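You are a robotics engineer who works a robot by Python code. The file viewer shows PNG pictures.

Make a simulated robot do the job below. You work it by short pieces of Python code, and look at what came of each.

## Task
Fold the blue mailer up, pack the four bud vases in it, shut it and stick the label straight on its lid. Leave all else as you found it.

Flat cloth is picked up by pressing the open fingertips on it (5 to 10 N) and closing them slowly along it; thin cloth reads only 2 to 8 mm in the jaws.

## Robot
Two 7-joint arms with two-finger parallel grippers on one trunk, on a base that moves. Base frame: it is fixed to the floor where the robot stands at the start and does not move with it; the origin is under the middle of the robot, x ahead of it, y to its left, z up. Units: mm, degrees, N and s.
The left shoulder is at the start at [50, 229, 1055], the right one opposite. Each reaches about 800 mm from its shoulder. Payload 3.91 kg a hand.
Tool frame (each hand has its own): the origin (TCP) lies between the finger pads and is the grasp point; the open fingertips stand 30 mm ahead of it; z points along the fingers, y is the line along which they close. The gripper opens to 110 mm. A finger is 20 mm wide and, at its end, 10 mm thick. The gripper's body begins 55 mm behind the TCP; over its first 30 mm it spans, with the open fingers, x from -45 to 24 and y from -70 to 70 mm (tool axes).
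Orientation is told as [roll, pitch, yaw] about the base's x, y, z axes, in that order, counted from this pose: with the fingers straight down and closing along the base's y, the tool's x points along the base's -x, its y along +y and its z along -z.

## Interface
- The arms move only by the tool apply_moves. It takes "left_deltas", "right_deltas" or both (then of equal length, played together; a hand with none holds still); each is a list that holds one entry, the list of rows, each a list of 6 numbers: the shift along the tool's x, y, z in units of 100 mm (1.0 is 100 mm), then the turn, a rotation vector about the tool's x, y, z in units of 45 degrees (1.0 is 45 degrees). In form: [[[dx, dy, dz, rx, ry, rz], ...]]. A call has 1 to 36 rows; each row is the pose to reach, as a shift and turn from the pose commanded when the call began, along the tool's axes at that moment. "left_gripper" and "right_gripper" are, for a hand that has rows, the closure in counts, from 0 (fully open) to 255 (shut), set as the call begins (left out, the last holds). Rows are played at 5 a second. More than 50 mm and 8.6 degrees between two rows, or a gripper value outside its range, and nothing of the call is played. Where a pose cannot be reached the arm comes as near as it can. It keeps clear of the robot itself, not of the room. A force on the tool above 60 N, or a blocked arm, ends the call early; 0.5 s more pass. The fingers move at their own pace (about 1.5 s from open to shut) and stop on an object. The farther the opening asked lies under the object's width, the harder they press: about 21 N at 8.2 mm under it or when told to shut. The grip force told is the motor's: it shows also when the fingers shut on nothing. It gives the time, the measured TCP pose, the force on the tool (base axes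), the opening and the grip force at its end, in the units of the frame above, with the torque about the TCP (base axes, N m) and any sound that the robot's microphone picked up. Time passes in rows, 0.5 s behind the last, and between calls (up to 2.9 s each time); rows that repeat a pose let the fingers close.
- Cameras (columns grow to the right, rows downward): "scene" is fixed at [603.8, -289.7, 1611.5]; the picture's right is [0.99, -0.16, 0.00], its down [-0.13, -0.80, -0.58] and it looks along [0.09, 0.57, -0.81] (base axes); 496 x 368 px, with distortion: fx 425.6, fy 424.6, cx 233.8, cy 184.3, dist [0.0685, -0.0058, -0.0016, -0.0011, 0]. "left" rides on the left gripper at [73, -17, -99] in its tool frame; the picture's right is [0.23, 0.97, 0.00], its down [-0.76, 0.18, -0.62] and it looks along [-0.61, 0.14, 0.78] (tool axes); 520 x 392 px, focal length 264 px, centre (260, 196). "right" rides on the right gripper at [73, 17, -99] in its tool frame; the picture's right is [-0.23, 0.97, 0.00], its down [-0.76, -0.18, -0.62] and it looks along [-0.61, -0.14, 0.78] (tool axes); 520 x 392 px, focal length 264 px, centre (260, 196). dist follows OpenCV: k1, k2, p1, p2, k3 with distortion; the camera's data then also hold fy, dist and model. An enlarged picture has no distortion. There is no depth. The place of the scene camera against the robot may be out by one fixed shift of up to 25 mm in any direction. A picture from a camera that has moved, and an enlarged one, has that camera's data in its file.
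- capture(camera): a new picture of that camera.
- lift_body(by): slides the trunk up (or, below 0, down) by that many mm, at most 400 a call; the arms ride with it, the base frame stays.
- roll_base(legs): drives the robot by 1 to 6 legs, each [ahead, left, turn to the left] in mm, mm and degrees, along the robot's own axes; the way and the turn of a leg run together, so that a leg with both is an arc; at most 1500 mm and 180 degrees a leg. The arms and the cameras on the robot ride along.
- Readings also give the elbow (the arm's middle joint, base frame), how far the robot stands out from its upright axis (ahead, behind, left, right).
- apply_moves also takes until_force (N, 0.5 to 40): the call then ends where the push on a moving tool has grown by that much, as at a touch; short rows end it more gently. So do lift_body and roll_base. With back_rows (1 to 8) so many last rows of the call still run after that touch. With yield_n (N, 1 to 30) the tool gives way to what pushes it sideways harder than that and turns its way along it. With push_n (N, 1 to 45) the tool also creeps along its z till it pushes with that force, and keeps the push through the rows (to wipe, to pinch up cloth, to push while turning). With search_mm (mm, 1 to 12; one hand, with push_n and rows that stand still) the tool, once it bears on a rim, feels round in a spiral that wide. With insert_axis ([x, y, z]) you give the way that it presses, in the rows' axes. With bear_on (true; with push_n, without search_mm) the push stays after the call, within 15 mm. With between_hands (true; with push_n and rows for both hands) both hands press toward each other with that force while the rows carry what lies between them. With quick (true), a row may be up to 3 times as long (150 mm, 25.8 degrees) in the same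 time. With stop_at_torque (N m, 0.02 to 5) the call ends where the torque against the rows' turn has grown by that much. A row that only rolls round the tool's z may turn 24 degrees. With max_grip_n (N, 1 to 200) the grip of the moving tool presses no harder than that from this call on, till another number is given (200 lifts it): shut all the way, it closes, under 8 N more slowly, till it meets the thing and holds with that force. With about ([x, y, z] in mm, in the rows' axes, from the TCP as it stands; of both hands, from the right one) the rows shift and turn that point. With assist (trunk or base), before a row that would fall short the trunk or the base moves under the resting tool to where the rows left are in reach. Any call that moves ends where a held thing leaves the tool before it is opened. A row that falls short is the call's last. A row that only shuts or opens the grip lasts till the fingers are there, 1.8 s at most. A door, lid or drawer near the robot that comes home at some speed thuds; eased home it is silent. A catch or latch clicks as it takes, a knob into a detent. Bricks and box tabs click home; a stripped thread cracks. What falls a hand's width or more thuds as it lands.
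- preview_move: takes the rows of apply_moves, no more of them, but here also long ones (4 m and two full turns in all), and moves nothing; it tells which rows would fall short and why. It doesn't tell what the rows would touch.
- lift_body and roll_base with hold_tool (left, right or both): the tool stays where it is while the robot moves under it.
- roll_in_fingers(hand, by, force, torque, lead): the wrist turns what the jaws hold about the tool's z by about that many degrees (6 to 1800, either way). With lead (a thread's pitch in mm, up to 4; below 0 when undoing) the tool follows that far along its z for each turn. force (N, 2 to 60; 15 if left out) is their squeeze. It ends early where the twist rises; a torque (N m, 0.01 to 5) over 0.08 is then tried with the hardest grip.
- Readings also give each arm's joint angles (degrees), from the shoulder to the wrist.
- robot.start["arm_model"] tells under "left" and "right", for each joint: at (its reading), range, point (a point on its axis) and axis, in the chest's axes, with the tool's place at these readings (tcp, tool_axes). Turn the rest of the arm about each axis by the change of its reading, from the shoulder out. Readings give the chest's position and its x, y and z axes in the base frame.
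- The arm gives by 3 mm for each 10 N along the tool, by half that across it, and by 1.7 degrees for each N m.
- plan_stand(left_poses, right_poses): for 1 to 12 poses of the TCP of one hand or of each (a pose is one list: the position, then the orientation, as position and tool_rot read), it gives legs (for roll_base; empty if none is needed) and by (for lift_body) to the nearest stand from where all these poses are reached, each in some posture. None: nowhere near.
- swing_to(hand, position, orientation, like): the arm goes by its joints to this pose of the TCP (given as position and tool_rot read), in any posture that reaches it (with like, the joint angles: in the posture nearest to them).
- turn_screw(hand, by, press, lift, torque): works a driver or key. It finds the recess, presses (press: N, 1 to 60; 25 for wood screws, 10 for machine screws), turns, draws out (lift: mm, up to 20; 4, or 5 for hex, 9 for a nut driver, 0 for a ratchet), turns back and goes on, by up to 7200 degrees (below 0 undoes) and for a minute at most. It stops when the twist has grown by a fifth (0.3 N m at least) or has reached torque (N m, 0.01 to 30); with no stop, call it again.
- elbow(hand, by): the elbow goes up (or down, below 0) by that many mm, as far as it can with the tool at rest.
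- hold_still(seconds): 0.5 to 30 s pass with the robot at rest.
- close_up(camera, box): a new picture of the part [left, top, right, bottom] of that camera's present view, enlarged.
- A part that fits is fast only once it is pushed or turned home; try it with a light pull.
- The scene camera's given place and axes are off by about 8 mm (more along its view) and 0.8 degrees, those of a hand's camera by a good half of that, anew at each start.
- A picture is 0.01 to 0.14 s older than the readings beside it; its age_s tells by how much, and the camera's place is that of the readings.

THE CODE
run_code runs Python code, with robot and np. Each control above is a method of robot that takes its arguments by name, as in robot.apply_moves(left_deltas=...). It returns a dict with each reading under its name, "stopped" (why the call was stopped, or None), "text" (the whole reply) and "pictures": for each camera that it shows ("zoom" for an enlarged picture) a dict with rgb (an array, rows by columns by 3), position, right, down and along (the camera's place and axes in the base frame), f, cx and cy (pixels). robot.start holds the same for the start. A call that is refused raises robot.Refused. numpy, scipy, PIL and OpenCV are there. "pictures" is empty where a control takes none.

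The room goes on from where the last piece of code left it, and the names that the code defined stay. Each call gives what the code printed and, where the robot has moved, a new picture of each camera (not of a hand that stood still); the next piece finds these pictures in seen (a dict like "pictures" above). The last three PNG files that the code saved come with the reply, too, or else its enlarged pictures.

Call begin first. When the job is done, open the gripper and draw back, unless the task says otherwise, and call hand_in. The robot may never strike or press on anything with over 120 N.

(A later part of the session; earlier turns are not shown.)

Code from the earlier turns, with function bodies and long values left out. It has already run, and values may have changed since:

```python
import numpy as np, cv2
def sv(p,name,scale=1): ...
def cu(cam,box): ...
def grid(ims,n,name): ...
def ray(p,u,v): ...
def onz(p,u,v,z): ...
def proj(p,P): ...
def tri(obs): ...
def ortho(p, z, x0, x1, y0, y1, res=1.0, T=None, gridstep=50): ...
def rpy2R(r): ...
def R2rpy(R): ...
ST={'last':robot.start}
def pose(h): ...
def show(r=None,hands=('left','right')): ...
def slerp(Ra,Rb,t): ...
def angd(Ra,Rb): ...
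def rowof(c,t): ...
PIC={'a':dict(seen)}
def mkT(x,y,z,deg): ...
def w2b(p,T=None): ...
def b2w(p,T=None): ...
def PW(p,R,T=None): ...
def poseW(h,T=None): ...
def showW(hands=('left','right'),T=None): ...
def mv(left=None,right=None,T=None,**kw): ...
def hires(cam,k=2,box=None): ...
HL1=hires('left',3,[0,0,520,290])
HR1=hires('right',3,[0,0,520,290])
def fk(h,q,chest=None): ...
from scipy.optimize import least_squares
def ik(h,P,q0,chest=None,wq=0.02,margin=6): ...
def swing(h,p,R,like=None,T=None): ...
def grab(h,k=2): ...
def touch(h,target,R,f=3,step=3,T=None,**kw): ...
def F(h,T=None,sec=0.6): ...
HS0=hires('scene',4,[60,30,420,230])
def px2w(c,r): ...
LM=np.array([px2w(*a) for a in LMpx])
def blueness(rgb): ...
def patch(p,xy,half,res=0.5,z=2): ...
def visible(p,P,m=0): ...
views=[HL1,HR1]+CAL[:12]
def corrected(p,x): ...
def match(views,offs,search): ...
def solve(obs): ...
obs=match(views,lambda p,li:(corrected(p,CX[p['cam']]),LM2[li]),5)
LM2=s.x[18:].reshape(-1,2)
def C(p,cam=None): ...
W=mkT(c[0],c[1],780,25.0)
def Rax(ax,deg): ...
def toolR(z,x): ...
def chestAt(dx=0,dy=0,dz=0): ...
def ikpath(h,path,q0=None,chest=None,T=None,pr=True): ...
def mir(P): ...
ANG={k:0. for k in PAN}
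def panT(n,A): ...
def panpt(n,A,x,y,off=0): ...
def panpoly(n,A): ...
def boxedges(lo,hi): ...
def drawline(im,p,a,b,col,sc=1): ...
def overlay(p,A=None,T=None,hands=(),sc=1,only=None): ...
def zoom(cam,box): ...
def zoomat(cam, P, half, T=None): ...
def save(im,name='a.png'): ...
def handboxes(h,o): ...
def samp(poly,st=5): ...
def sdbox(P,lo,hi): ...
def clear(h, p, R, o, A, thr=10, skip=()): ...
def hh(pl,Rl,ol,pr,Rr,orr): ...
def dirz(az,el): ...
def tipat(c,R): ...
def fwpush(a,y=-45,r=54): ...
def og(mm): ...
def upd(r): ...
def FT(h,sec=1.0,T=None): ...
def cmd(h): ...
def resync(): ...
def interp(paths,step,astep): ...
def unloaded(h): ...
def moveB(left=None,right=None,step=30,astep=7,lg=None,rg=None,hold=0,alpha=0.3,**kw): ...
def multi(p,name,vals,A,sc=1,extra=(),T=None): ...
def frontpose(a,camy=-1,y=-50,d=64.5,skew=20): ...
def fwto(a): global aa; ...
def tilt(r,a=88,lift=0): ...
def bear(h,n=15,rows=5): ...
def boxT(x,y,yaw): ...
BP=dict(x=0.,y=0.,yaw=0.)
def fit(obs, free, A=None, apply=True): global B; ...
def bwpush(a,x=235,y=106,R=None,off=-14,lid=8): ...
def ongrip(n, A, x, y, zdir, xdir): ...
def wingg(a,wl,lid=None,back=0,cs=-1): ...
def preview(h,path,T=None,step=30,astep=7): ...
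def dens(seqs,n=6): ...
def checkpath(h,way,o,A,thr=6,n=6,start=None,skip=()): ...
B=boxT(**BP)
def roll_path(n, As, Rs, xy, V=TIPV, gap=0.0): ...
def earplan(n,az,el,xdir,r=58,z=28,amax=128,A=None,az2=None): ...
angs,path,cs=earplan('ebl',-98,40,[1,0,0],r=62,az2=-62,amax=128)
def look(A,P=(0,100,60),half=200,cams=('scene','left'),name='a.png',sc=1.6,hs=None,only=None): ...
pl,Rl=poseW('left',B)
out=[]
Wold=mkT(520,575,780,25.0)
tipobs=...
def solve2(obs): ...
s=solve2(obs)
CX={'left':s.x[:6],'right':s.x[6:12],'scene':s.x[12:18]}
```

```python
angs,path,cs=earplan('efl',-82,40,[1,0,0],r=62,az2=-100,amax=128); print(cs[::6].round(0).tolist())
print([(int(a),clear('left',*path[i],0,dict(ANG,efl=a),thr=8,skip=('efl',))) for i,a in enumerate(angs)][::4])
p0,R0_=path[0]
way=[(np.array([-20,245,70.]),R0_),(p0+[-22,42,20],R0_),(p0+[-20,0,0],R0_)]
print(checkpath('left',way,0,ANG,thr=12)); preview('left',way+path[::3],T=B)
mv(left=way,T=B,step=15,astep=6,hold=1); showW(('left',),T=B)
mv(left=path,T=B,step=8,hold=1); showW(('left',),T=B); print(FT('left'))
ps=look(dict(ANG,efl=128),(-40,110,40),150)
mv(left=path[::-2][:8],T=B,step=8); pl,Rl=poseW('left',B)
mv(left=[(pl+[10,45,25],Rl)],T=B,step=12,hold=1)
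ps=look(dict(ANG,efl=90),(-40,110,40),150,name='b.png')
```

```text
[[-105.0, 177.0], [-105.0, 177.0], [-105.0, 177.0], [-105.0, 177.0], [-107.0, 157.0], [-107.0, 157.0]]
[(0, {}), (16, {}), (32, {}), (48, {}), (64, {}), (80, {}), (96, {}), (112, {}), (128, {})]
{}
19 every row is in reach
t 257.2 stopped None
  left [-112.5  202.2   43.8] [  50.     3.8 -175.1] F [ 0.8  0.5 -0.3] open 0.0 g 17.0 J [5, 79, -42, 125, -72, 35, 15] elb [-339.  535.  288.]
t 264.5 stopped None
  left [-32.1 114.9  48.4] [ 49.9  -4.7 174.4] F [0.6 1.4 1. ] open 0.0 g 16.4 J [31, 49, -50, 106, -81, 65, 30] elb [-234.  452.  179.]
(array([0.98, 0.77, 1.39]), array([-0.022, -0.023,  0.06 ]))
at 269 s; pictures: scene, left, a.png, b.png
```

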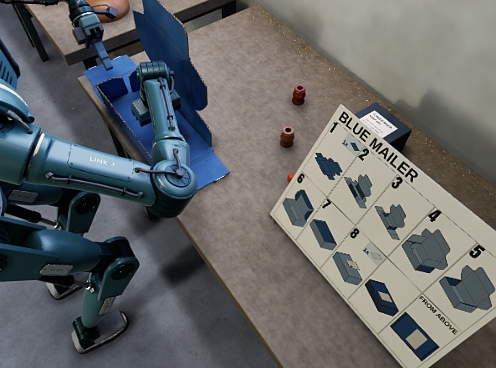

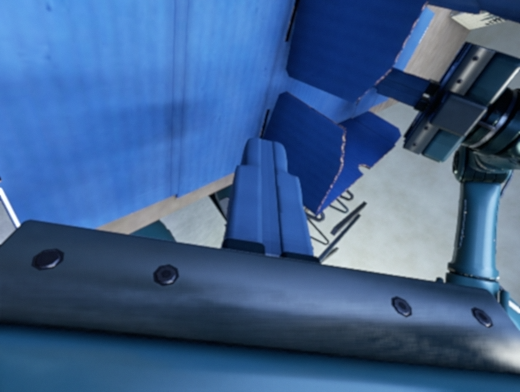

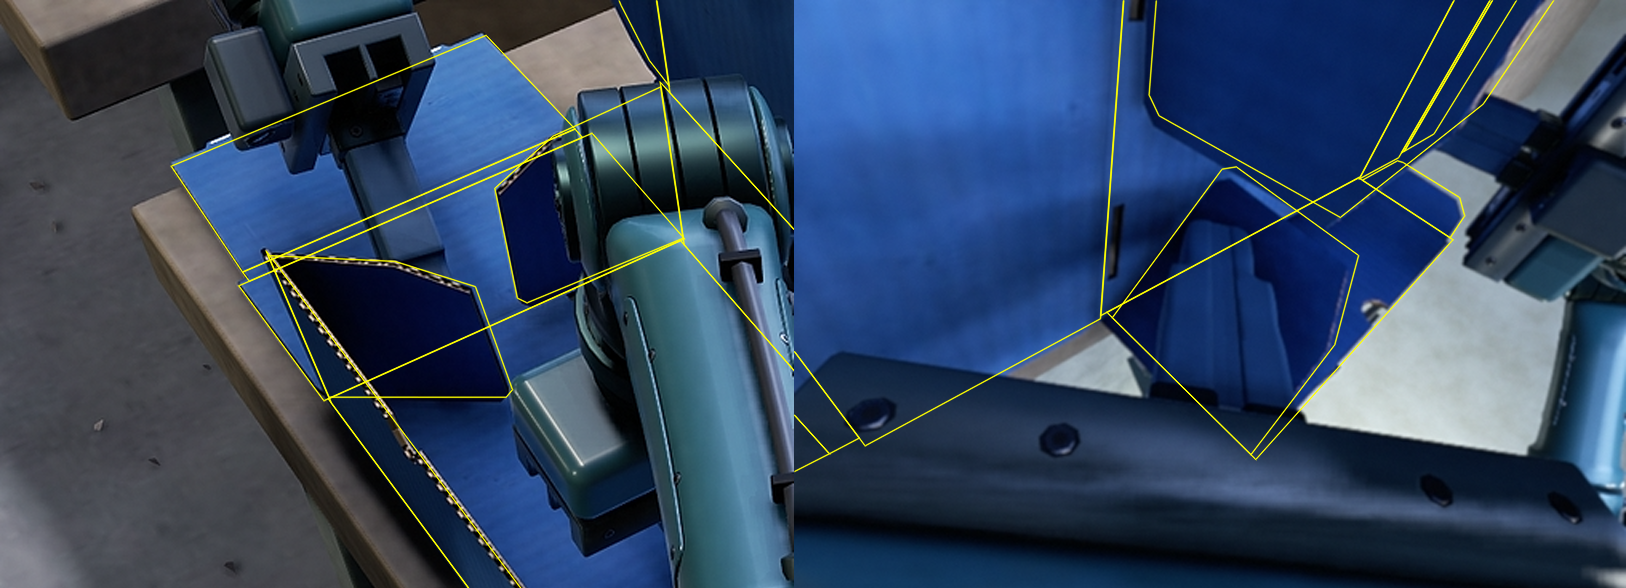

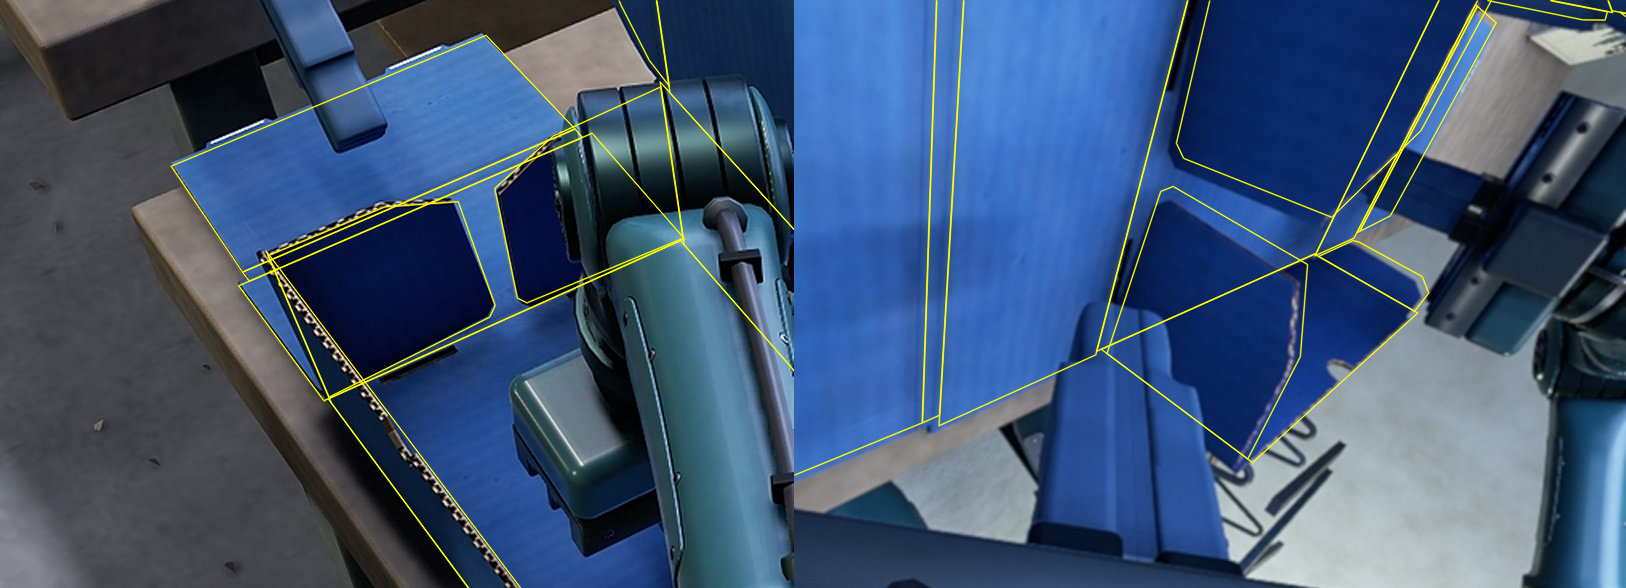

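```python
ANG.update(efl=90,fw=86)
prB,RrB=poseW('right',B)
angs,path,cs=earplan('ebr',98,40,[-1,0,0],r=62,az2=62,amax=128)
print([(int(a),clear('right',*path[i],0,dict(ANG,ebr=a),thr=8,skip=('ebr',))) for i,a in enumerate(angs)][::4])
p0,R0_=path[0]
wayR=[(prB+[0,0,20],RrB),(np.array([-2,-150,70.]),rpy2R([0,-25,90])),(np.array([-10,-250,80.]),slerp(rpy2R([0,-25,90]),R0_,0.5)),(np.array([60,-260,70.]),R0_),(p0+[25,-45,25],R0_),(p0+[22,0,0],R0_)]
print(checkpath('right',wayR,0,ANG,thr=10)); preview('right',wayR,T=B); ikpath('right',wayR+path[::16],T=B)
holdL_R=toolR([0,-np.sin(np.radians(14)),-np.cos(np.radians(14))],[0,1,0]); holdL_p=np.array([-2,48,4.7])-30*holdL_R[:,2]
pl,Rl=poseW('left',B)
wayL=[(np.array([-15,200,135.]),slerp(Rl,holdL_R,0.5)),(holdL_p+[-5,10,100],holdL_R),(holdL_p+[0,0,12],holdL_R)]
print(checkpath('left',wayL,0,ANG,thr=10)); preview('left',wayL,T=B); ikpath('left',wayL,T=B)
```

```text
[(0, {}), (16, {}), (32, {}), (48, {}), (64, {}), (80, {}), (96, {}), (112, {}), (128, {'cam:efr': 6.9})]
{'tip+:floor': 4.5, 'tip-:floor': 4.5, 'tip+:table': 6.9, 'tip-:table': 6.9}
23 every row is in reach
   [ -3 -55  55] [ 58  33 -74 108  68 -83 -19] err 0.0 elb [-123. -380.  217.] wr [  -6. -103.  240.]
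   [  -2 -150   70] [ 52  54 -65 113  82 -72 -38] err 0.0 elb [-193. -467.  240.] wr [  -4. -233.  242.]
   [ -10 -250   80] [ 47  67 -60 103 109 -74 -23] err 0.0 elb [-247. -507.  271.] wr [  14. -364.  232.]
   [  60 -260   70] [ 50  57 -60  79 122 -76   4] err 0.0 elb [-209. -480.  247.] wr [  78. -407.  192.]
   [ 117 -248   68] [ 57  46 -62  62 119 -82   2] err 0.0 elb [-158. -439.  240.] wr [ 135. -395.  190.]
   [ 114 -203   43] [ 55  42 -63  64 118 -76   4] err 0.0 elb [-153. -424.  225.] wr [ 132. -350.  165.]
   [  92 -203   43] [ 52  46 -63  72 118 -73   6] err 0.0 elb [-170. -441.  225.] wr [ 110. -350.  165.]
   [  29 -171   48] [ 42  61 -64 103 109 -45  21] err 0.0 elb [-235. -490.  238.] wr [   1. -317.  170.]
   [  24 -111   48] [ 33  54 -58 115  67 -37  56] err 0.0 elb [-240. -471.  200.] wr [ -47. -243.  170.]
{}
17 every row is in reach
   [-15 200 135] [ 38  64 -41 122 -91  72  92] err 0.0 elb [-256.  501.  248.] wr [-39. 298. 294.]
   [ -7  65 134] [  55   29  -57  113 -109  100  161] err 0.0 elb [-121.  364.  208.] wr [ -9. 108. 318.]
   [-2 55 46] [  48   28  -63  106 -118   90  156] err 0.0 elb [-142.  360.  176.] wr [ -4.  98. 230.]
at 269 s; pictures: scene
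```

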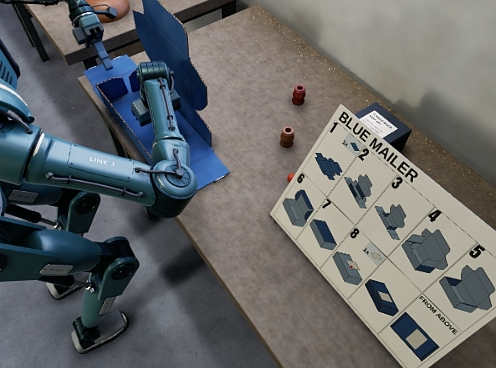

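```python
s0=C(robot.start['pictures']['scene'],'scene'); ra=C(PIC['a']['right'],'right'); rb=C(PIC['b']['right'],'right')
for nm,o in (('sheet bottom left',[(s0,270.5,214),(ra,227,142.5),(rb,39,124.5)]),('sheet top left',[(s0,341,104),(ra,250,279)]),('knob',[(ra,257.5,166),(rb,101,156)]),
             ('orange top',[(s0,288,130.5),(ra,303,185),(rb,163,176)]),('red top',[(s0,300,88.5),(ra,339,197),(rb,223,193)])):
    X,e=tri(o); print(nm,b2w(X).round(0),e)
save(np.hstack([overlay(ra,sc=1.6),overlay(rb,sc=1.6)]))
```

```text
sheet bottom left [  76. -434.    3.] [1.1, 1.3, 2.3]
sheet top left [ 223. -437.  265.] [1.7, 1.7]
knob [ 175. -389.   12.] [0.2, 0.2]
orange top [ 244. -286.   46.] [1.9, 3.2, 2.8]
red top [ 366. -188.   44.] [4.3, 4.2, 0.4]
at 269 s; pictures: a.png
```

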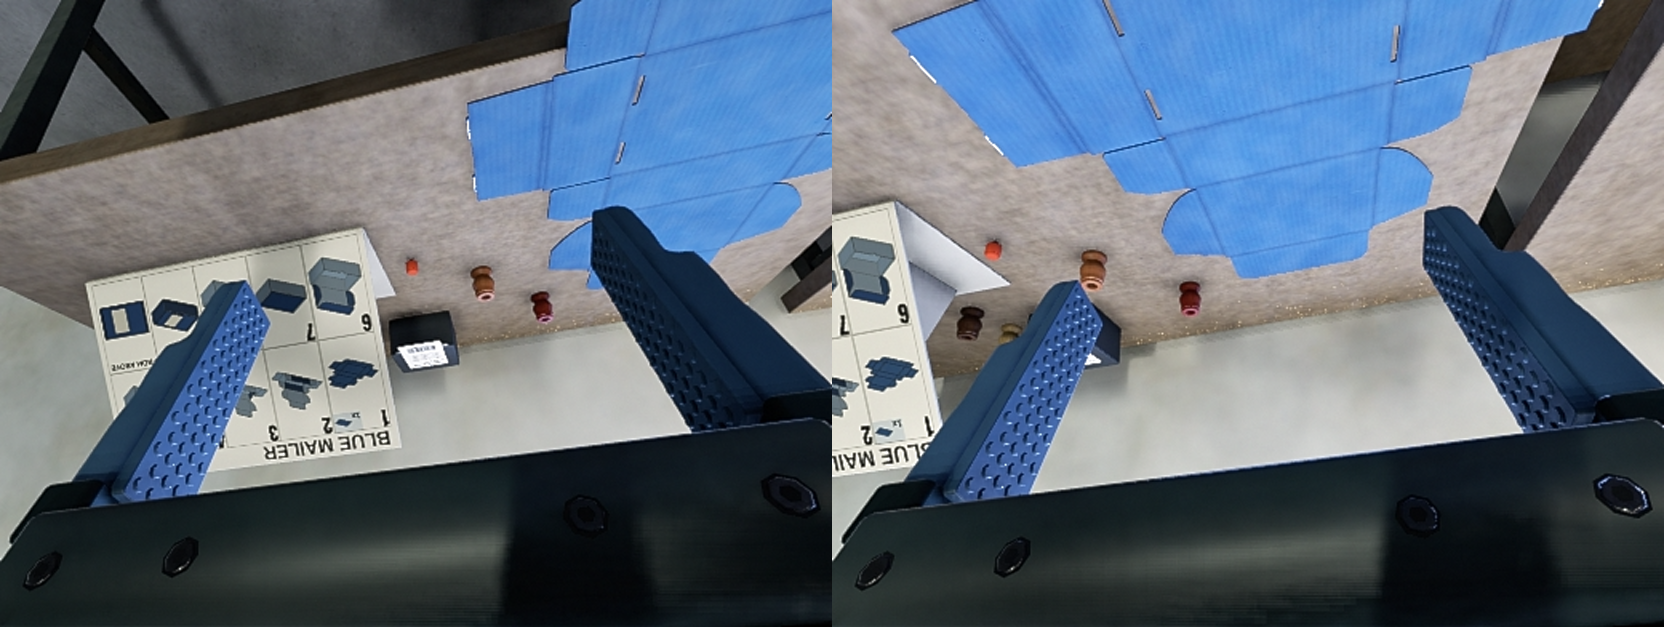

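```python
def cyl(x,y,r,h,z0=0): return np.array([[x+r*np.cos(a),y+r*np.sin(a),z] for a in np.linspace(0,6.28,12) for z in np.linspace(z0,z0+h,6)])
OBS={'sheet':np.array([[76+147*t,y,3+262*t] for t in np.linspace(0,1,40) for y in np.arange(-435,-900,-15)]),
     'knob':cyl(175,-389,9,22),'orange':cyl(245,-287,19,52),'red':cyl(366,-186,19,52),
     'ntable':np.array([[x,y,36] for x in np.arange(-96,500,10) for y in np.arange(329,600,10)]),'bowl':cyl(99,454,70,65,36)}
def envclear(h,p,R,o,q=None,thr=25,T=None):
    T=B if T is None else T
    if np.shape(R)==(3,): R=rpy2R(R)
    Pb,Rb=PW(p,R,T); pw=b2w(Pb); Rw_=W[:3,:3].T@Rb; res={}
    for n,P in OBS.items():
        Q=(P-pw)@Rw_
        for k,(lo,hi) in handboxes(h,o).items():
            d=sdbox(Q,lo,hi).min()
            if d<thr: res[k+':'+n]=round(float(d),1)
        if q is not None:
            pts=b2w(fk(h,q)[2])
            for nm,a,b,rad in (('fore',pts[3],pts[5],48),('upper',pts[1],pts[3],60)):
                t=np.clip((P-a)@(b-a)/((b-a)@(b-a)),0,1); d=np.linalg.norm(P-a-t[:,None]*(b-a),axis=1).min()-rad
                if d<thr: res[nm+':'+n]=round(float(d),1)
    return res
def checkall(h,way,o,A,thr=8,n=4,skip=(),q0=None,start=None,T=None,ethr=25):
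    T=B if T is None else T
    cur=start or poseW(h,T); worst={}; q=ST['last'][h+'_joint angles'] if q0 is None else q0; emax=0; qs=[]
    for w in way:
        w=(np.array(w[0],float),w[1] if np.shape(w[1])==(3,3) else rpy2R(w[1]))
        for k in range(1,n+1):
            p_,R_=cur[0]+(w[0]-cur[0])*k/n,slerp(cur[1],w[1],k/n)
            q,e=ik(h,PW(p_,R_,T),q,margin=2); emax=max(emax,e); qs.append(q)
            Pb,Rb=PW(p_,R_,T)
            res=clear(h,b2w(Pb,B),B[:3,:3].T@Rb,o,A,thr,skip) if A is not None else {}
            res.update(envclear(h,p_,R_,o,q,ethr,T))
            for key,v in res.items(): worst[key]=min(worst.get(key,99),v)
        cur=w
    qs=np.array(qs); print(h,'worst',worst,'ik err',round(emax,1),'qmin',qs.min(0).round(0),'qmax',qs.max(0).round(0))
    return worst
angs,path,cs=earplan('ebr',95,43,[-1,0,0],r=62,az2=66,amax=128)
print([(int(a),clear('right',*path[i],0,dict(ANG,ebr=a),thr=8,skip=('ebr',))) for i,a in enumerate(angs)][::4])
p0,R0_=path[0]
Rm=toolR(dirz(85,46),[-1,0,0])
wayR=[(prB+[0,0,20],RrB),(np.array([-2,-150,70.]),rpy2R([0,-25,90])),(np.array([0,-225,60.]),slerp(rpy2R([0,-25,90]),Rm,0.6)),(np.array([45,-226,46.]),Rm),(np.array([105,-226,46.]),Rm),(p0+[16,0,0],R0_)]
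checkall('right',wayR,0,ANG)
```

```text
[(0, {}), (16, {}), (32, {}), (48, {}), (64, {}), (80, {}), (96, {}), (112, {}), (128, {})]
right worst {'tip+:floor': 6.2, 'tip-:floor': 6.2, 'wrist:sheet': 22.8} ik err 0.0 qmin [ 43.  33. -75.  71.  67. -83. -38.] qmax [ 58.  65. -60. 113. 113. -59.  16.]
at 269 s; pictures: none, as the robot has not moved
```

```python
mv(right=wayR[:3],T=B,step=15,astep=6,hold=1); showW(('right',),T=B)
mv(left=wayL,T=B,step=18,astep=6,hold=1)
r=mv(left=[(holdL_p+[0,0,-6],holdL_R)],T=B,step=2,until_force=4); bear('left',12); showW(('left',),T=B)
mv(right=wayR[3:],T=B,step=12,astep=6,hold=1); showW(('right',),T=B)
ps=look(ANG,(40,-130,40),190,cams=('scene','left','right'),sc=1.1)
```

```text
t 273.6 stopped None
  right [   1.8 -223.5   58.1] [ 32.5 -19.2  30.7] F [ 0.3 -0.3 -0.3] open 0.0 g 16.9 J [42, 64, -58, 104, 103, -65, -10] elb [-240. -496.  254.]
  !! stopped in row 8 (left hand): the force on the tool changed by as much as was asked; the commanded pose now lies on the row's line, as far along as the tool got
t 282.1 stopped None
  left [-2.5 55.3 34.1] [ -0.1 -13.9 -89.9] F [-2.2  3.2 11.2] open 0.0 g 17.2 J [49, 28, -66, 105, -118, 87, 156] elb [-138.  365.  181.]
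t 286.1 stopped None
  right [ 109.8 -200.2   42.4] [46.9  2.6  3.2] F [ 0.4  0.1 -0.1] open 0.0 g 16.9 J [50, 43, -57, 70, 110, -75, 9] elb [-164. -424.  214.]
at 286 s; pictures: scene, right, left, a.png
```

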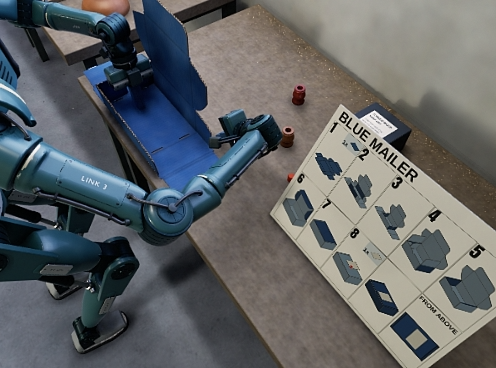

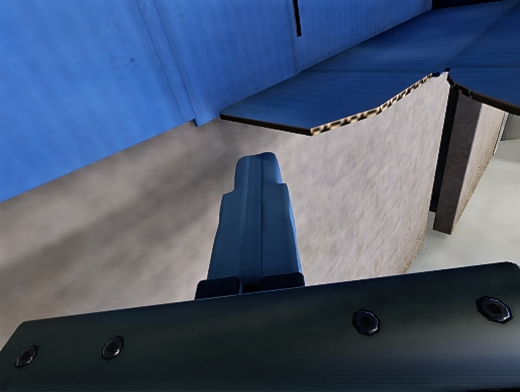

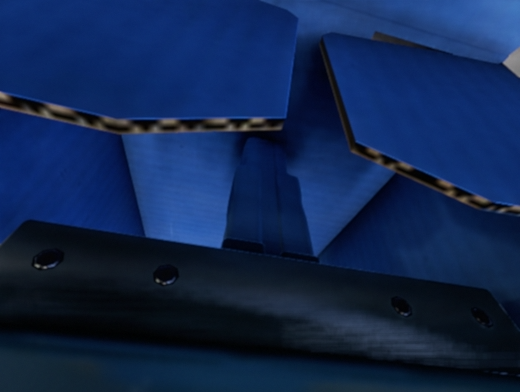

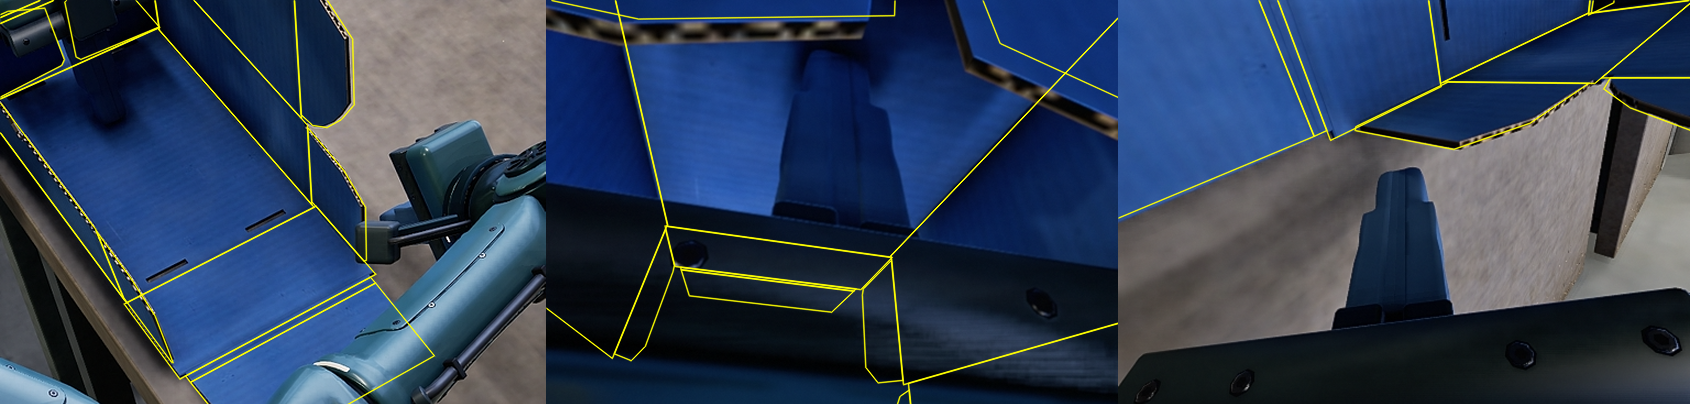

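```python
mv(right=path,T=B,step=8,hold=1); showW(('right',),T=B); print(FT('right'))
mv(right=path[::-2][:8],T=B,step=8); pr,Rr=poseW('right',B)
mv(right=[(pr+[-10,-45,20],Rr)],T=B,step=12,hold=1)
ANG['ebr']=90
ps=look(ANG,(40,-130,40),170,cams=('scene','right'))
angs,path,cs=earplan('efr',82,42,[-1,0,0],r=62,az2=100,amax=128)
print([(int(a),clear('right',*path[i],0,dict(ANG,efr=a),thr=8,skip=('efr',))) for i,a in enumerate(angs)][::4])
p0,R0_=path[0]
way=[(np.array([-20,-240,60.]),R0_),(p0+[-22,-38,15],R0_),(p0+[-18,0,0],R0_)]
checkall('right',way,0,ANG); preview('right',way+path[::3],T=B)
```

```text
t 293.4 stopped None
  right [  25.2 -110.8   47.7] [ 45.6 -11.7 -12. ] F [-0.  -2.2  0.7] open 0.0 g 16.6 J [40, 54, -64, 113, 74, -40, 53] elb [-221. -469.  210.]
(array([-0.24, -1.7 ,  0.74]), array([-0.009,  0.004, -0.04 ]))
[(0, {}), (16, {}), (32, {}), (48, {}), (64, {}), (80, {}), (96, {}), (112, {}), (128, {})]
right worst {} ik err 0.0 qmin [ 21.  68. -61. 107. 110. -50.   1.] qmax [ 35.  90. -54. 126. 125. -32.  19.]
19 every row is in reach
at 298 s; pictures: scene, right, a.png
```

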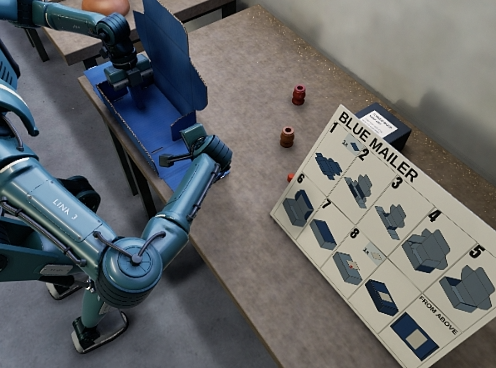

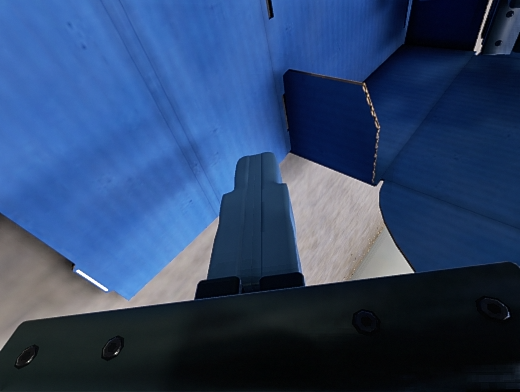

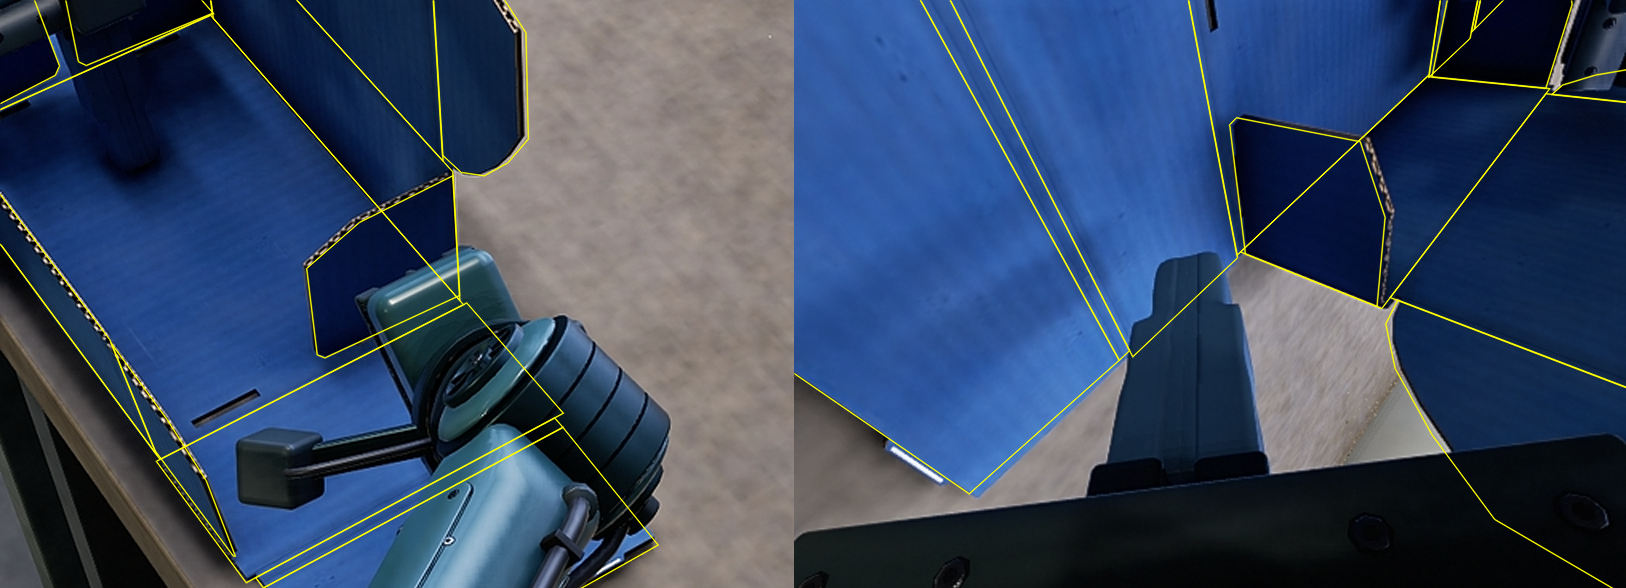

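```python
mv(right=way,T=B,step=15,astep=6,hold=1); showW(('right',),T=B)
mv(right=path,T=B,step=8,hold=1); showW(('right',),T=B); print(FT('right'))
mv(right=path[::-2][:8],T=B,step=8); pr,Rr=poseW('right',B)
mv(right=[(pr+[15,-55,35],Rr)],T=B,step=12,hold=1)
ANG['efr']=90
ps=look(ANG,(-20,-110,40),170,cams=('scene','right'))
```

```text
t 301.5 stopped None
  right [-110.5 -200.8   44.7] [47.6 -4.  -4.3] F [-0.3 -0.5 -1.3] open 0.0 g 17.1 J [20, 82, -58, 126, 108, -33, 17] elb [-319. -530.  304.]
t 308.9 stopped None
  right [ -31.5 -114.9   48.8] [47.7  4.9  5.7] F [ 0.6 -1.3  1.5] open 0.0 g 16.7 J [40, 54, -62, 108, 103, -59, 31] elb [-217. -466.  212.]
(array([ 0.65, -0.76,  1.23]), array([ 0.017,  0.014, -0.04 ]))
at 314 s; pictures: scene, right, a.png
```

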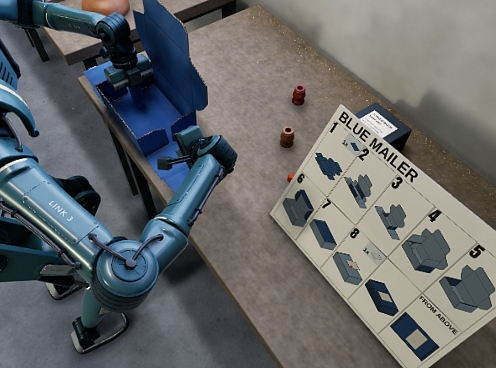

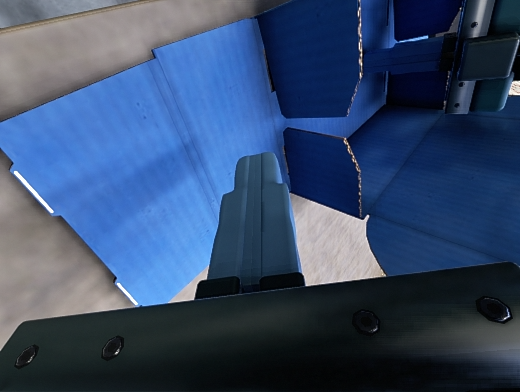

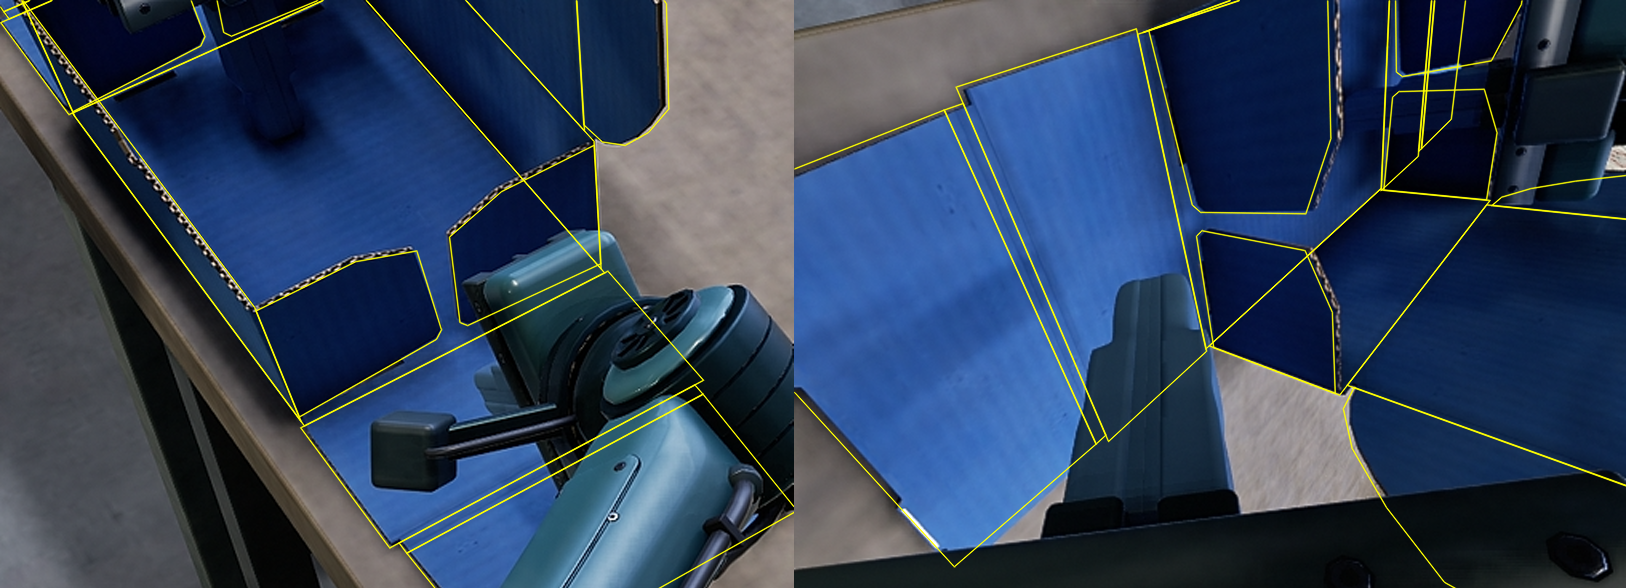

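```python
mv(right=[([-60,-300,140],poseW('right',B)[1])],T=B,step=20)
pl,Rl=poseW('left')
r=mv(left=[(pl+[-25,0,0],Rl)],step=5,push_n=8); showW(('left',))
ps=look(ANG,(-30,0,30),300,cams=('scene',),sc=2)
```

```text
t 317.1 stopped None
  left [-28.   50.1  34.6] [  0.3 -14.2 -90.1] F [2.3 0.2 6.2] open 0.0 g 16.8 J [47, 30, -66, 111, -120, 88, 160] elb [-148.  370.  172.]
at 317 s; pictures: scene, right, left, a.png
```

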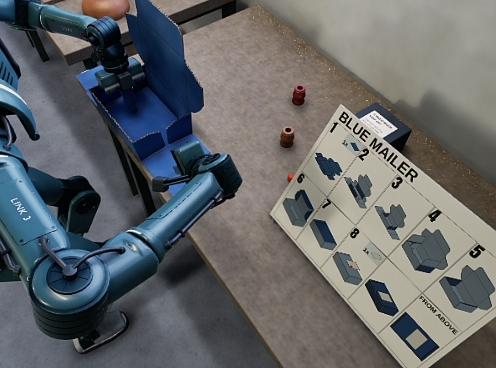

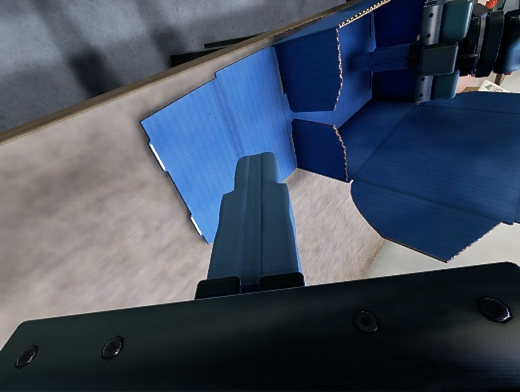

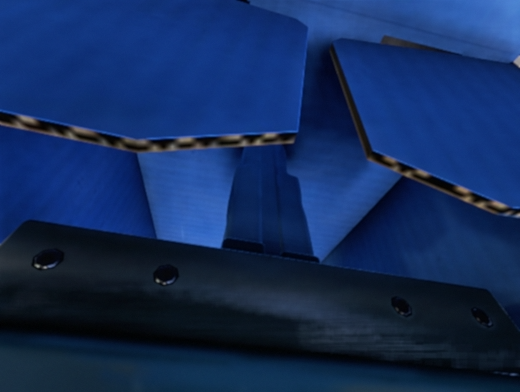

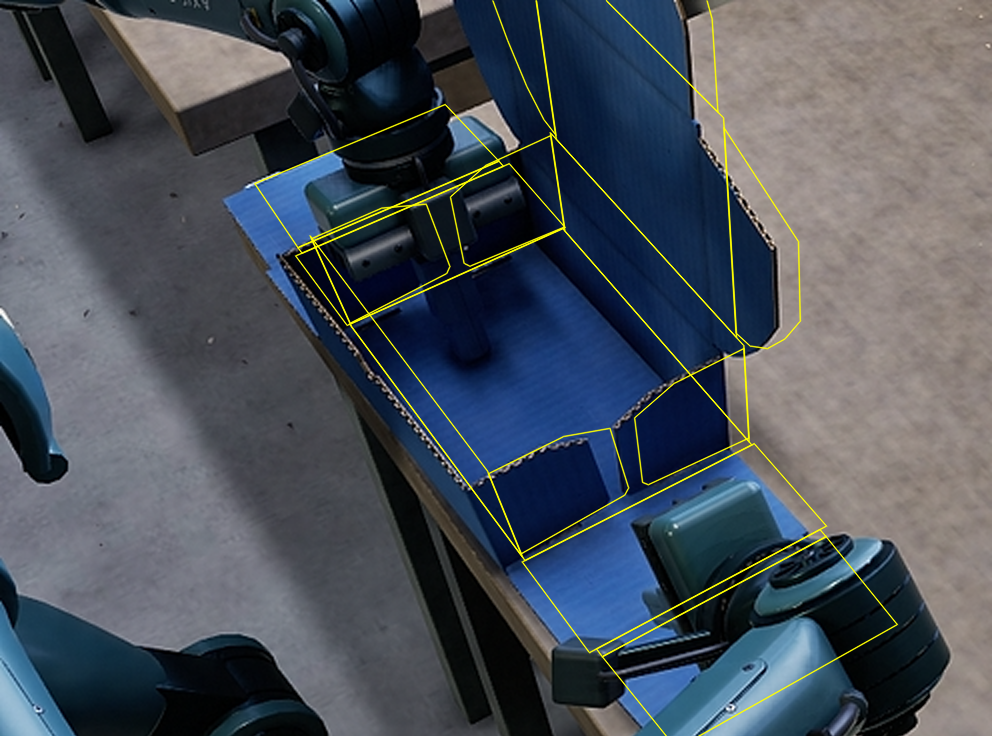

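```python
p=ps[0]
fit([(p,(223/2,200/2),'il',(-71.5,279.3)),(p,(280/2,258/2),'fw',(-154.7,114.8)),(p,(468/2,489/2),'fw',(-154.7,-114.8)),(p,(723/2,354/2),'bw',(154.7,-114.8)),(p,(507/2,571/2),'floor',(-77,-118)),(p,(727/2,447/2),'floor',(77,-116)),(p,(776/2,246/2),'wr',(273,-176))],['x','y','yaw'])
Rv=toolR([0,-np.sin(np.radians(6)),-np.cos(np.radians(6))],[0,1,0])
pl,Rl=poseW('left',B)
mv(left=[(pl+[0,0,12],Rl),(np.array([4,-32,45.]),Rv)],T=B,step=12)
r=mv(left=[(np.array([4,-32,27.]),Rv)],T=B,step=2,until_force=4); bear('left',8,3)
pl,Rl=poseW('left')
r=mv(left=[(pl+[-42,0,0],Rl)],step=5,push_n=8); showW(('left',))
BP['x']-=42; BP['yaw']=0; B=boxT(**BP)
ps=look(ANG,(0,0,30),300,cams=('scene',),sc=2)
```

```text
{'x': -18.9, 'y': -4.1, 'yaw': 1.7} res mm [1.9 3.5 2.1 0.8 2.1 2.7 1.2]
  !! stopped in row 7 (left hand): the force on the tool changed by as much as was asked; the commanded pose now lies on the row's line, as far along as the tool got
t 324.6 stopped None
  left [-54.8 -37.   34.1] [  0.2  -5.7 -88.5] F [3.5 0.2 6.9] open 0.0 g 17.0 J [51, 11, -74, 103, -126, 98, 173] elb [-113.  273.  164.]
at 325 s; pictures: scene, left, a.png
```

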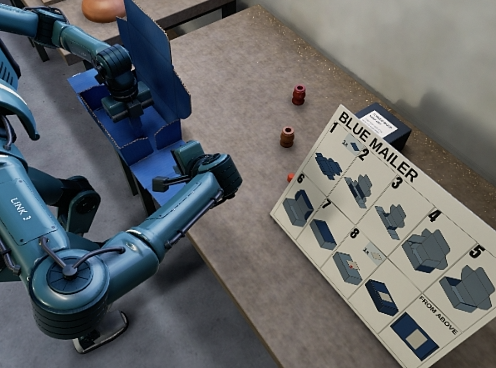

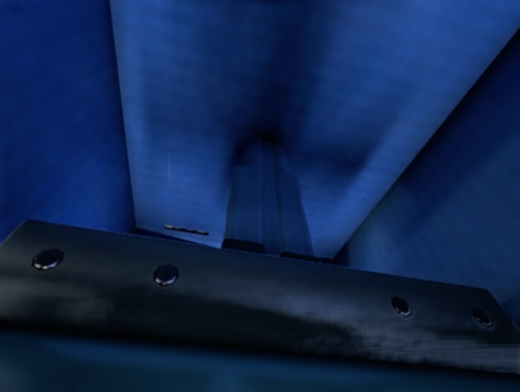

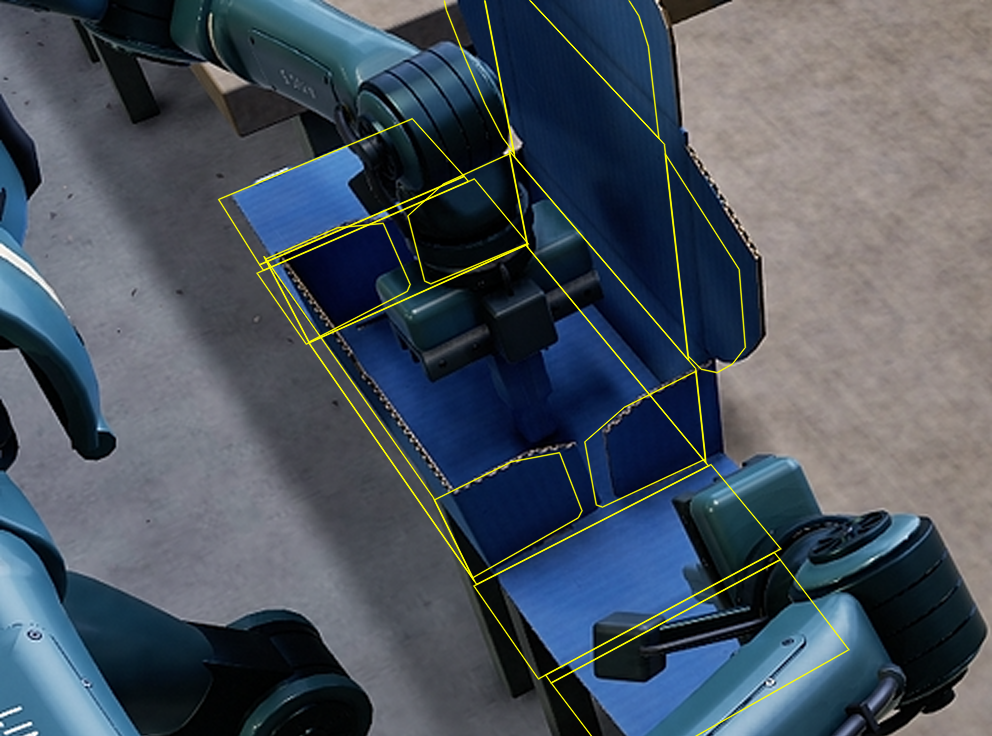

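```python
p=ps[0]
fit([(p,(231/2,195/2),'il',(-71.5,279.3)),(p,(283/2,262/2),'fw',(-154.7,114.8)),(p,(453/2,490/2),'fw',(-154.7,-114.8)),(p,(713/2,363/2),'bw',(154.7,-114.8)),(p,(497/2,572/2),'floor',(-77,-118)),(p,(721/2,453/2),'floor',(77,-116)),(p,(760/2,260/2),'wr',(273,-176))],['x','y','yaw'])
dx=-65-BP['x']
pl,Rl=poseW('left'); bear('left',14,2)
r=mv(left=[(pl+[dx,0,0],Rl)],step=3,push_n=14); showW(('left',))
mv(left=[(poseW('left')[0]+[0,0,12],Rl)],step=6)
BP['x']+=dx*0.8; B=boxT(**BP)
ps=look(ANG,(0,0,30),300,cams=('scene',),sc=2)
```

```text
{'x': -50.5, 'y': -5.9, 'yaw': 0.6} res mm [1.3 6.6 0.8 1.5 3.6 2.7 0.3]
t 326.6 stopped None
  left [-66.1 -37.2  33.6] [  0.5  -5.2 -88.4] F [ 4.8  2.9 11. ] open 0.0 g 16.8 J [48, 10, -73, 105, -129, 101, 174] elb [-124.  269.  152.]
at 328 s; pictures: scene, left, a.png
```

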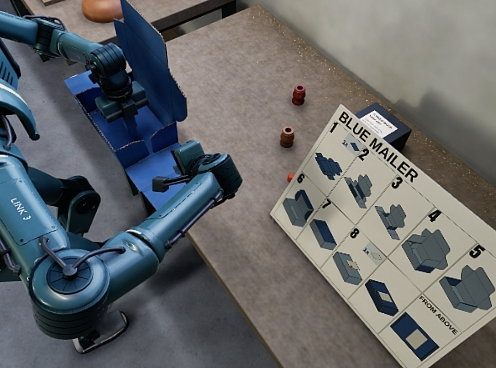

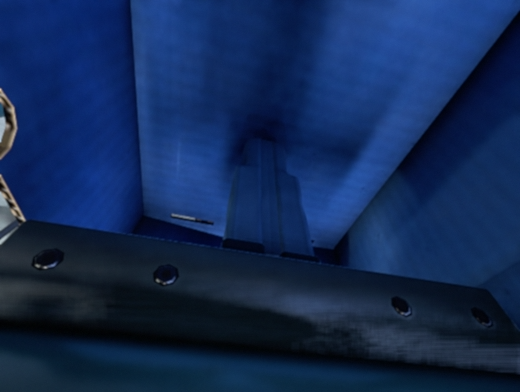

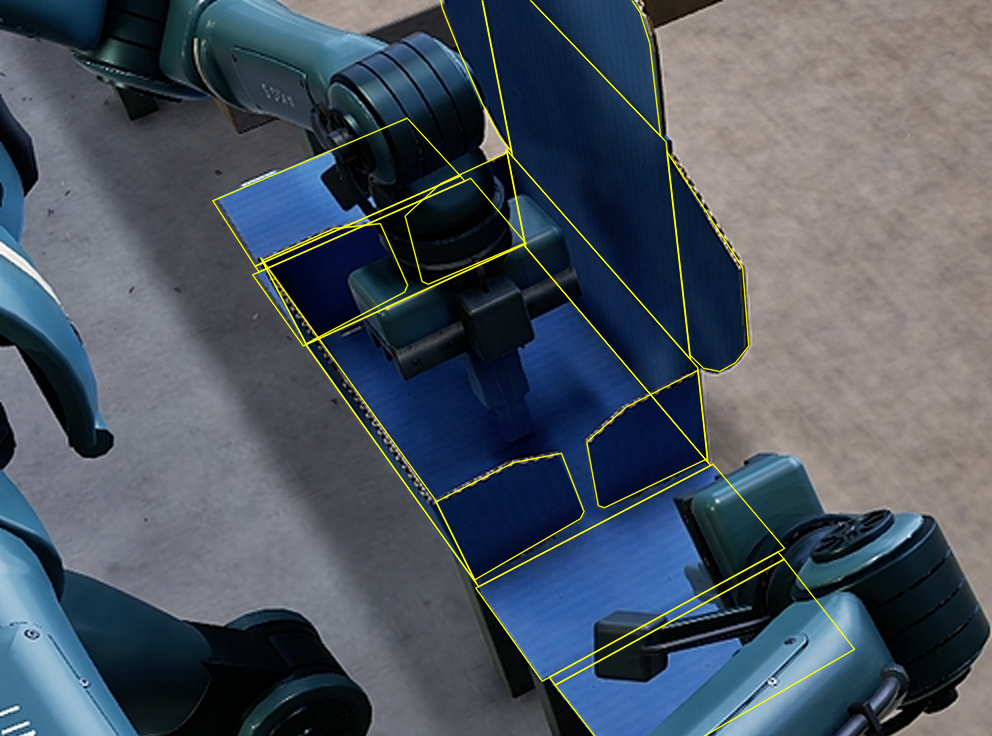

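```python
BP.update(x=-62.0,y=-5.8,yaw=0.5); B=boxT(**BP)
mv(left=[([0,20,60],holdL_R),([-5,50,135],holdL_R)],T=B,step=15)
r=upd(robot.roll_base(legs=[[-75,0,0]])); resync(); showW(T=B); print(b2w(r['chest position']))
def sideA(s,a,t=0,i=0,A=None):
    n='l' if s>0 else 'r'; return dict(A or ANG,**{'s'+n:a,'t'+n:t,'i'+n:i})
def liftplan(s,amax=86):
    angs=np.r_[np.arange(0,amax-1,4.),amax]
    Rs=[toolR(dirz(-s*58,2+28*a/90),[-1,0,0]) for a in angs]
    As=[sideA(s,a,min(a,24)/4,min(a,24)/4) for a in angs]
    path,cs=roll_path('i'+('l' if s>0 else 'r'),As,Rs,(-55,s*262))
    return angs,As,path,cs
angs,As,path,cs=liftplan(-1); print(cs[::3].round(0).tolist())
def tableedge(p,R,o=0):
    d=1e9
    for k,(lo,hi) in handboxes('right',o).items():
        c=np.stack(np.meshgrid(*[np.linspace(lo[i],hi[i],5) for i in range(3)]),-1).reshape(-1,3)@R.T+p
        cw=b2w(w2b(c,B)); d=min(d,sdbox(cw,[-101,-1000,-100],[600,264,0]).min())
    return round(d,1)
for i in range(0,len(angs),3): print(angs[i],path[i][0].round(0),clear('right',*path[i],0,As[i],thr=6),tableedge(*path[i]))
p0,R0_=path[0]
way=[(np.array([-130,-330,70.]),slerp(poseW('right',B)[1],R0_,0.6)),(p0-45*R0_[:,2]+[0,0,-10],R0_),(p0+[0,0,-10],R0_)]
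print([tableedge(*w) for w in way]); checkall('right',way+path[::4],0,None)
```

```text
t 331.2 stopped None
  left [-81.3  49.8 134.3] [ -0.1 -14.  -89.8] F [-0.3  0.4 -0.3] open 0.0 g 16.3 J [48, 25, -54, 124, -114, 107, 171] elb [-145.  350.  173.]
  right [ -76.7 -297.6  137.9] [48.2  1.3  0.3] F [-0.6  0.4 -0.4] open 0.0 g 16.5 J [31, 89, -48, 111, 133, -65, 4] elb [-345. -533.  343.]
[-479.81906398   -0.96787472  357.7       ]
[[-55.0, -262.0], [-72.0, -251.0], [-72.0, -251.0], [-72.0, -251.0], [-68.0, -244.0], [-68.0, -244.0], [-68.0, -244.0], [-68.0, -244.0]]
0.0 [ -76. -277.   -9.] {'tip+:ir': -0.4, 'fin+:ir': -5.8} 10.0
12.0 [ -76. -273.   26.] {'tip+:ir': -0.5, 'fin+:ir': -1.6} 17.1
24.0 [ -75. -261.   59.] {'tip+:ir': -1.1, 'fin+:ir': 1.8} 41.9
36.0 [ -75. -246.   84.] {'tip+:ir': -1.4, 'tip-:ir': 5.4, 'fin+:ir': 3.7} 52.5
48.0 [ -75. -227.  105.] {'tip+:ir': -1.0, 'tip-:ir': 4.7} 71.6
60.0 [ -75. -204.  121.] {'tip+:ir': -0.6, 'tip-:ir': 4.0} 90.6
72.0 [ -74. -179.  133.] {'tip+:ir': -0.3, 'tip-:ir': 3.4} 106.2
84.0 [ -74. -152.  139.] {'tip+:ir': -0.1, 'tip-:ir': 2.7} 117.0
[np.float64(86.8), np.float64(33.5), np.float64(10.0)]
right worst {} ik err 133.6 qmin [  22.   85. -145.  107.   76.  -56.  -34.] qmax [108. 110. -55. 137. 162.  -6.  59.]
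at 331 s; pictures: scene, right, left
```

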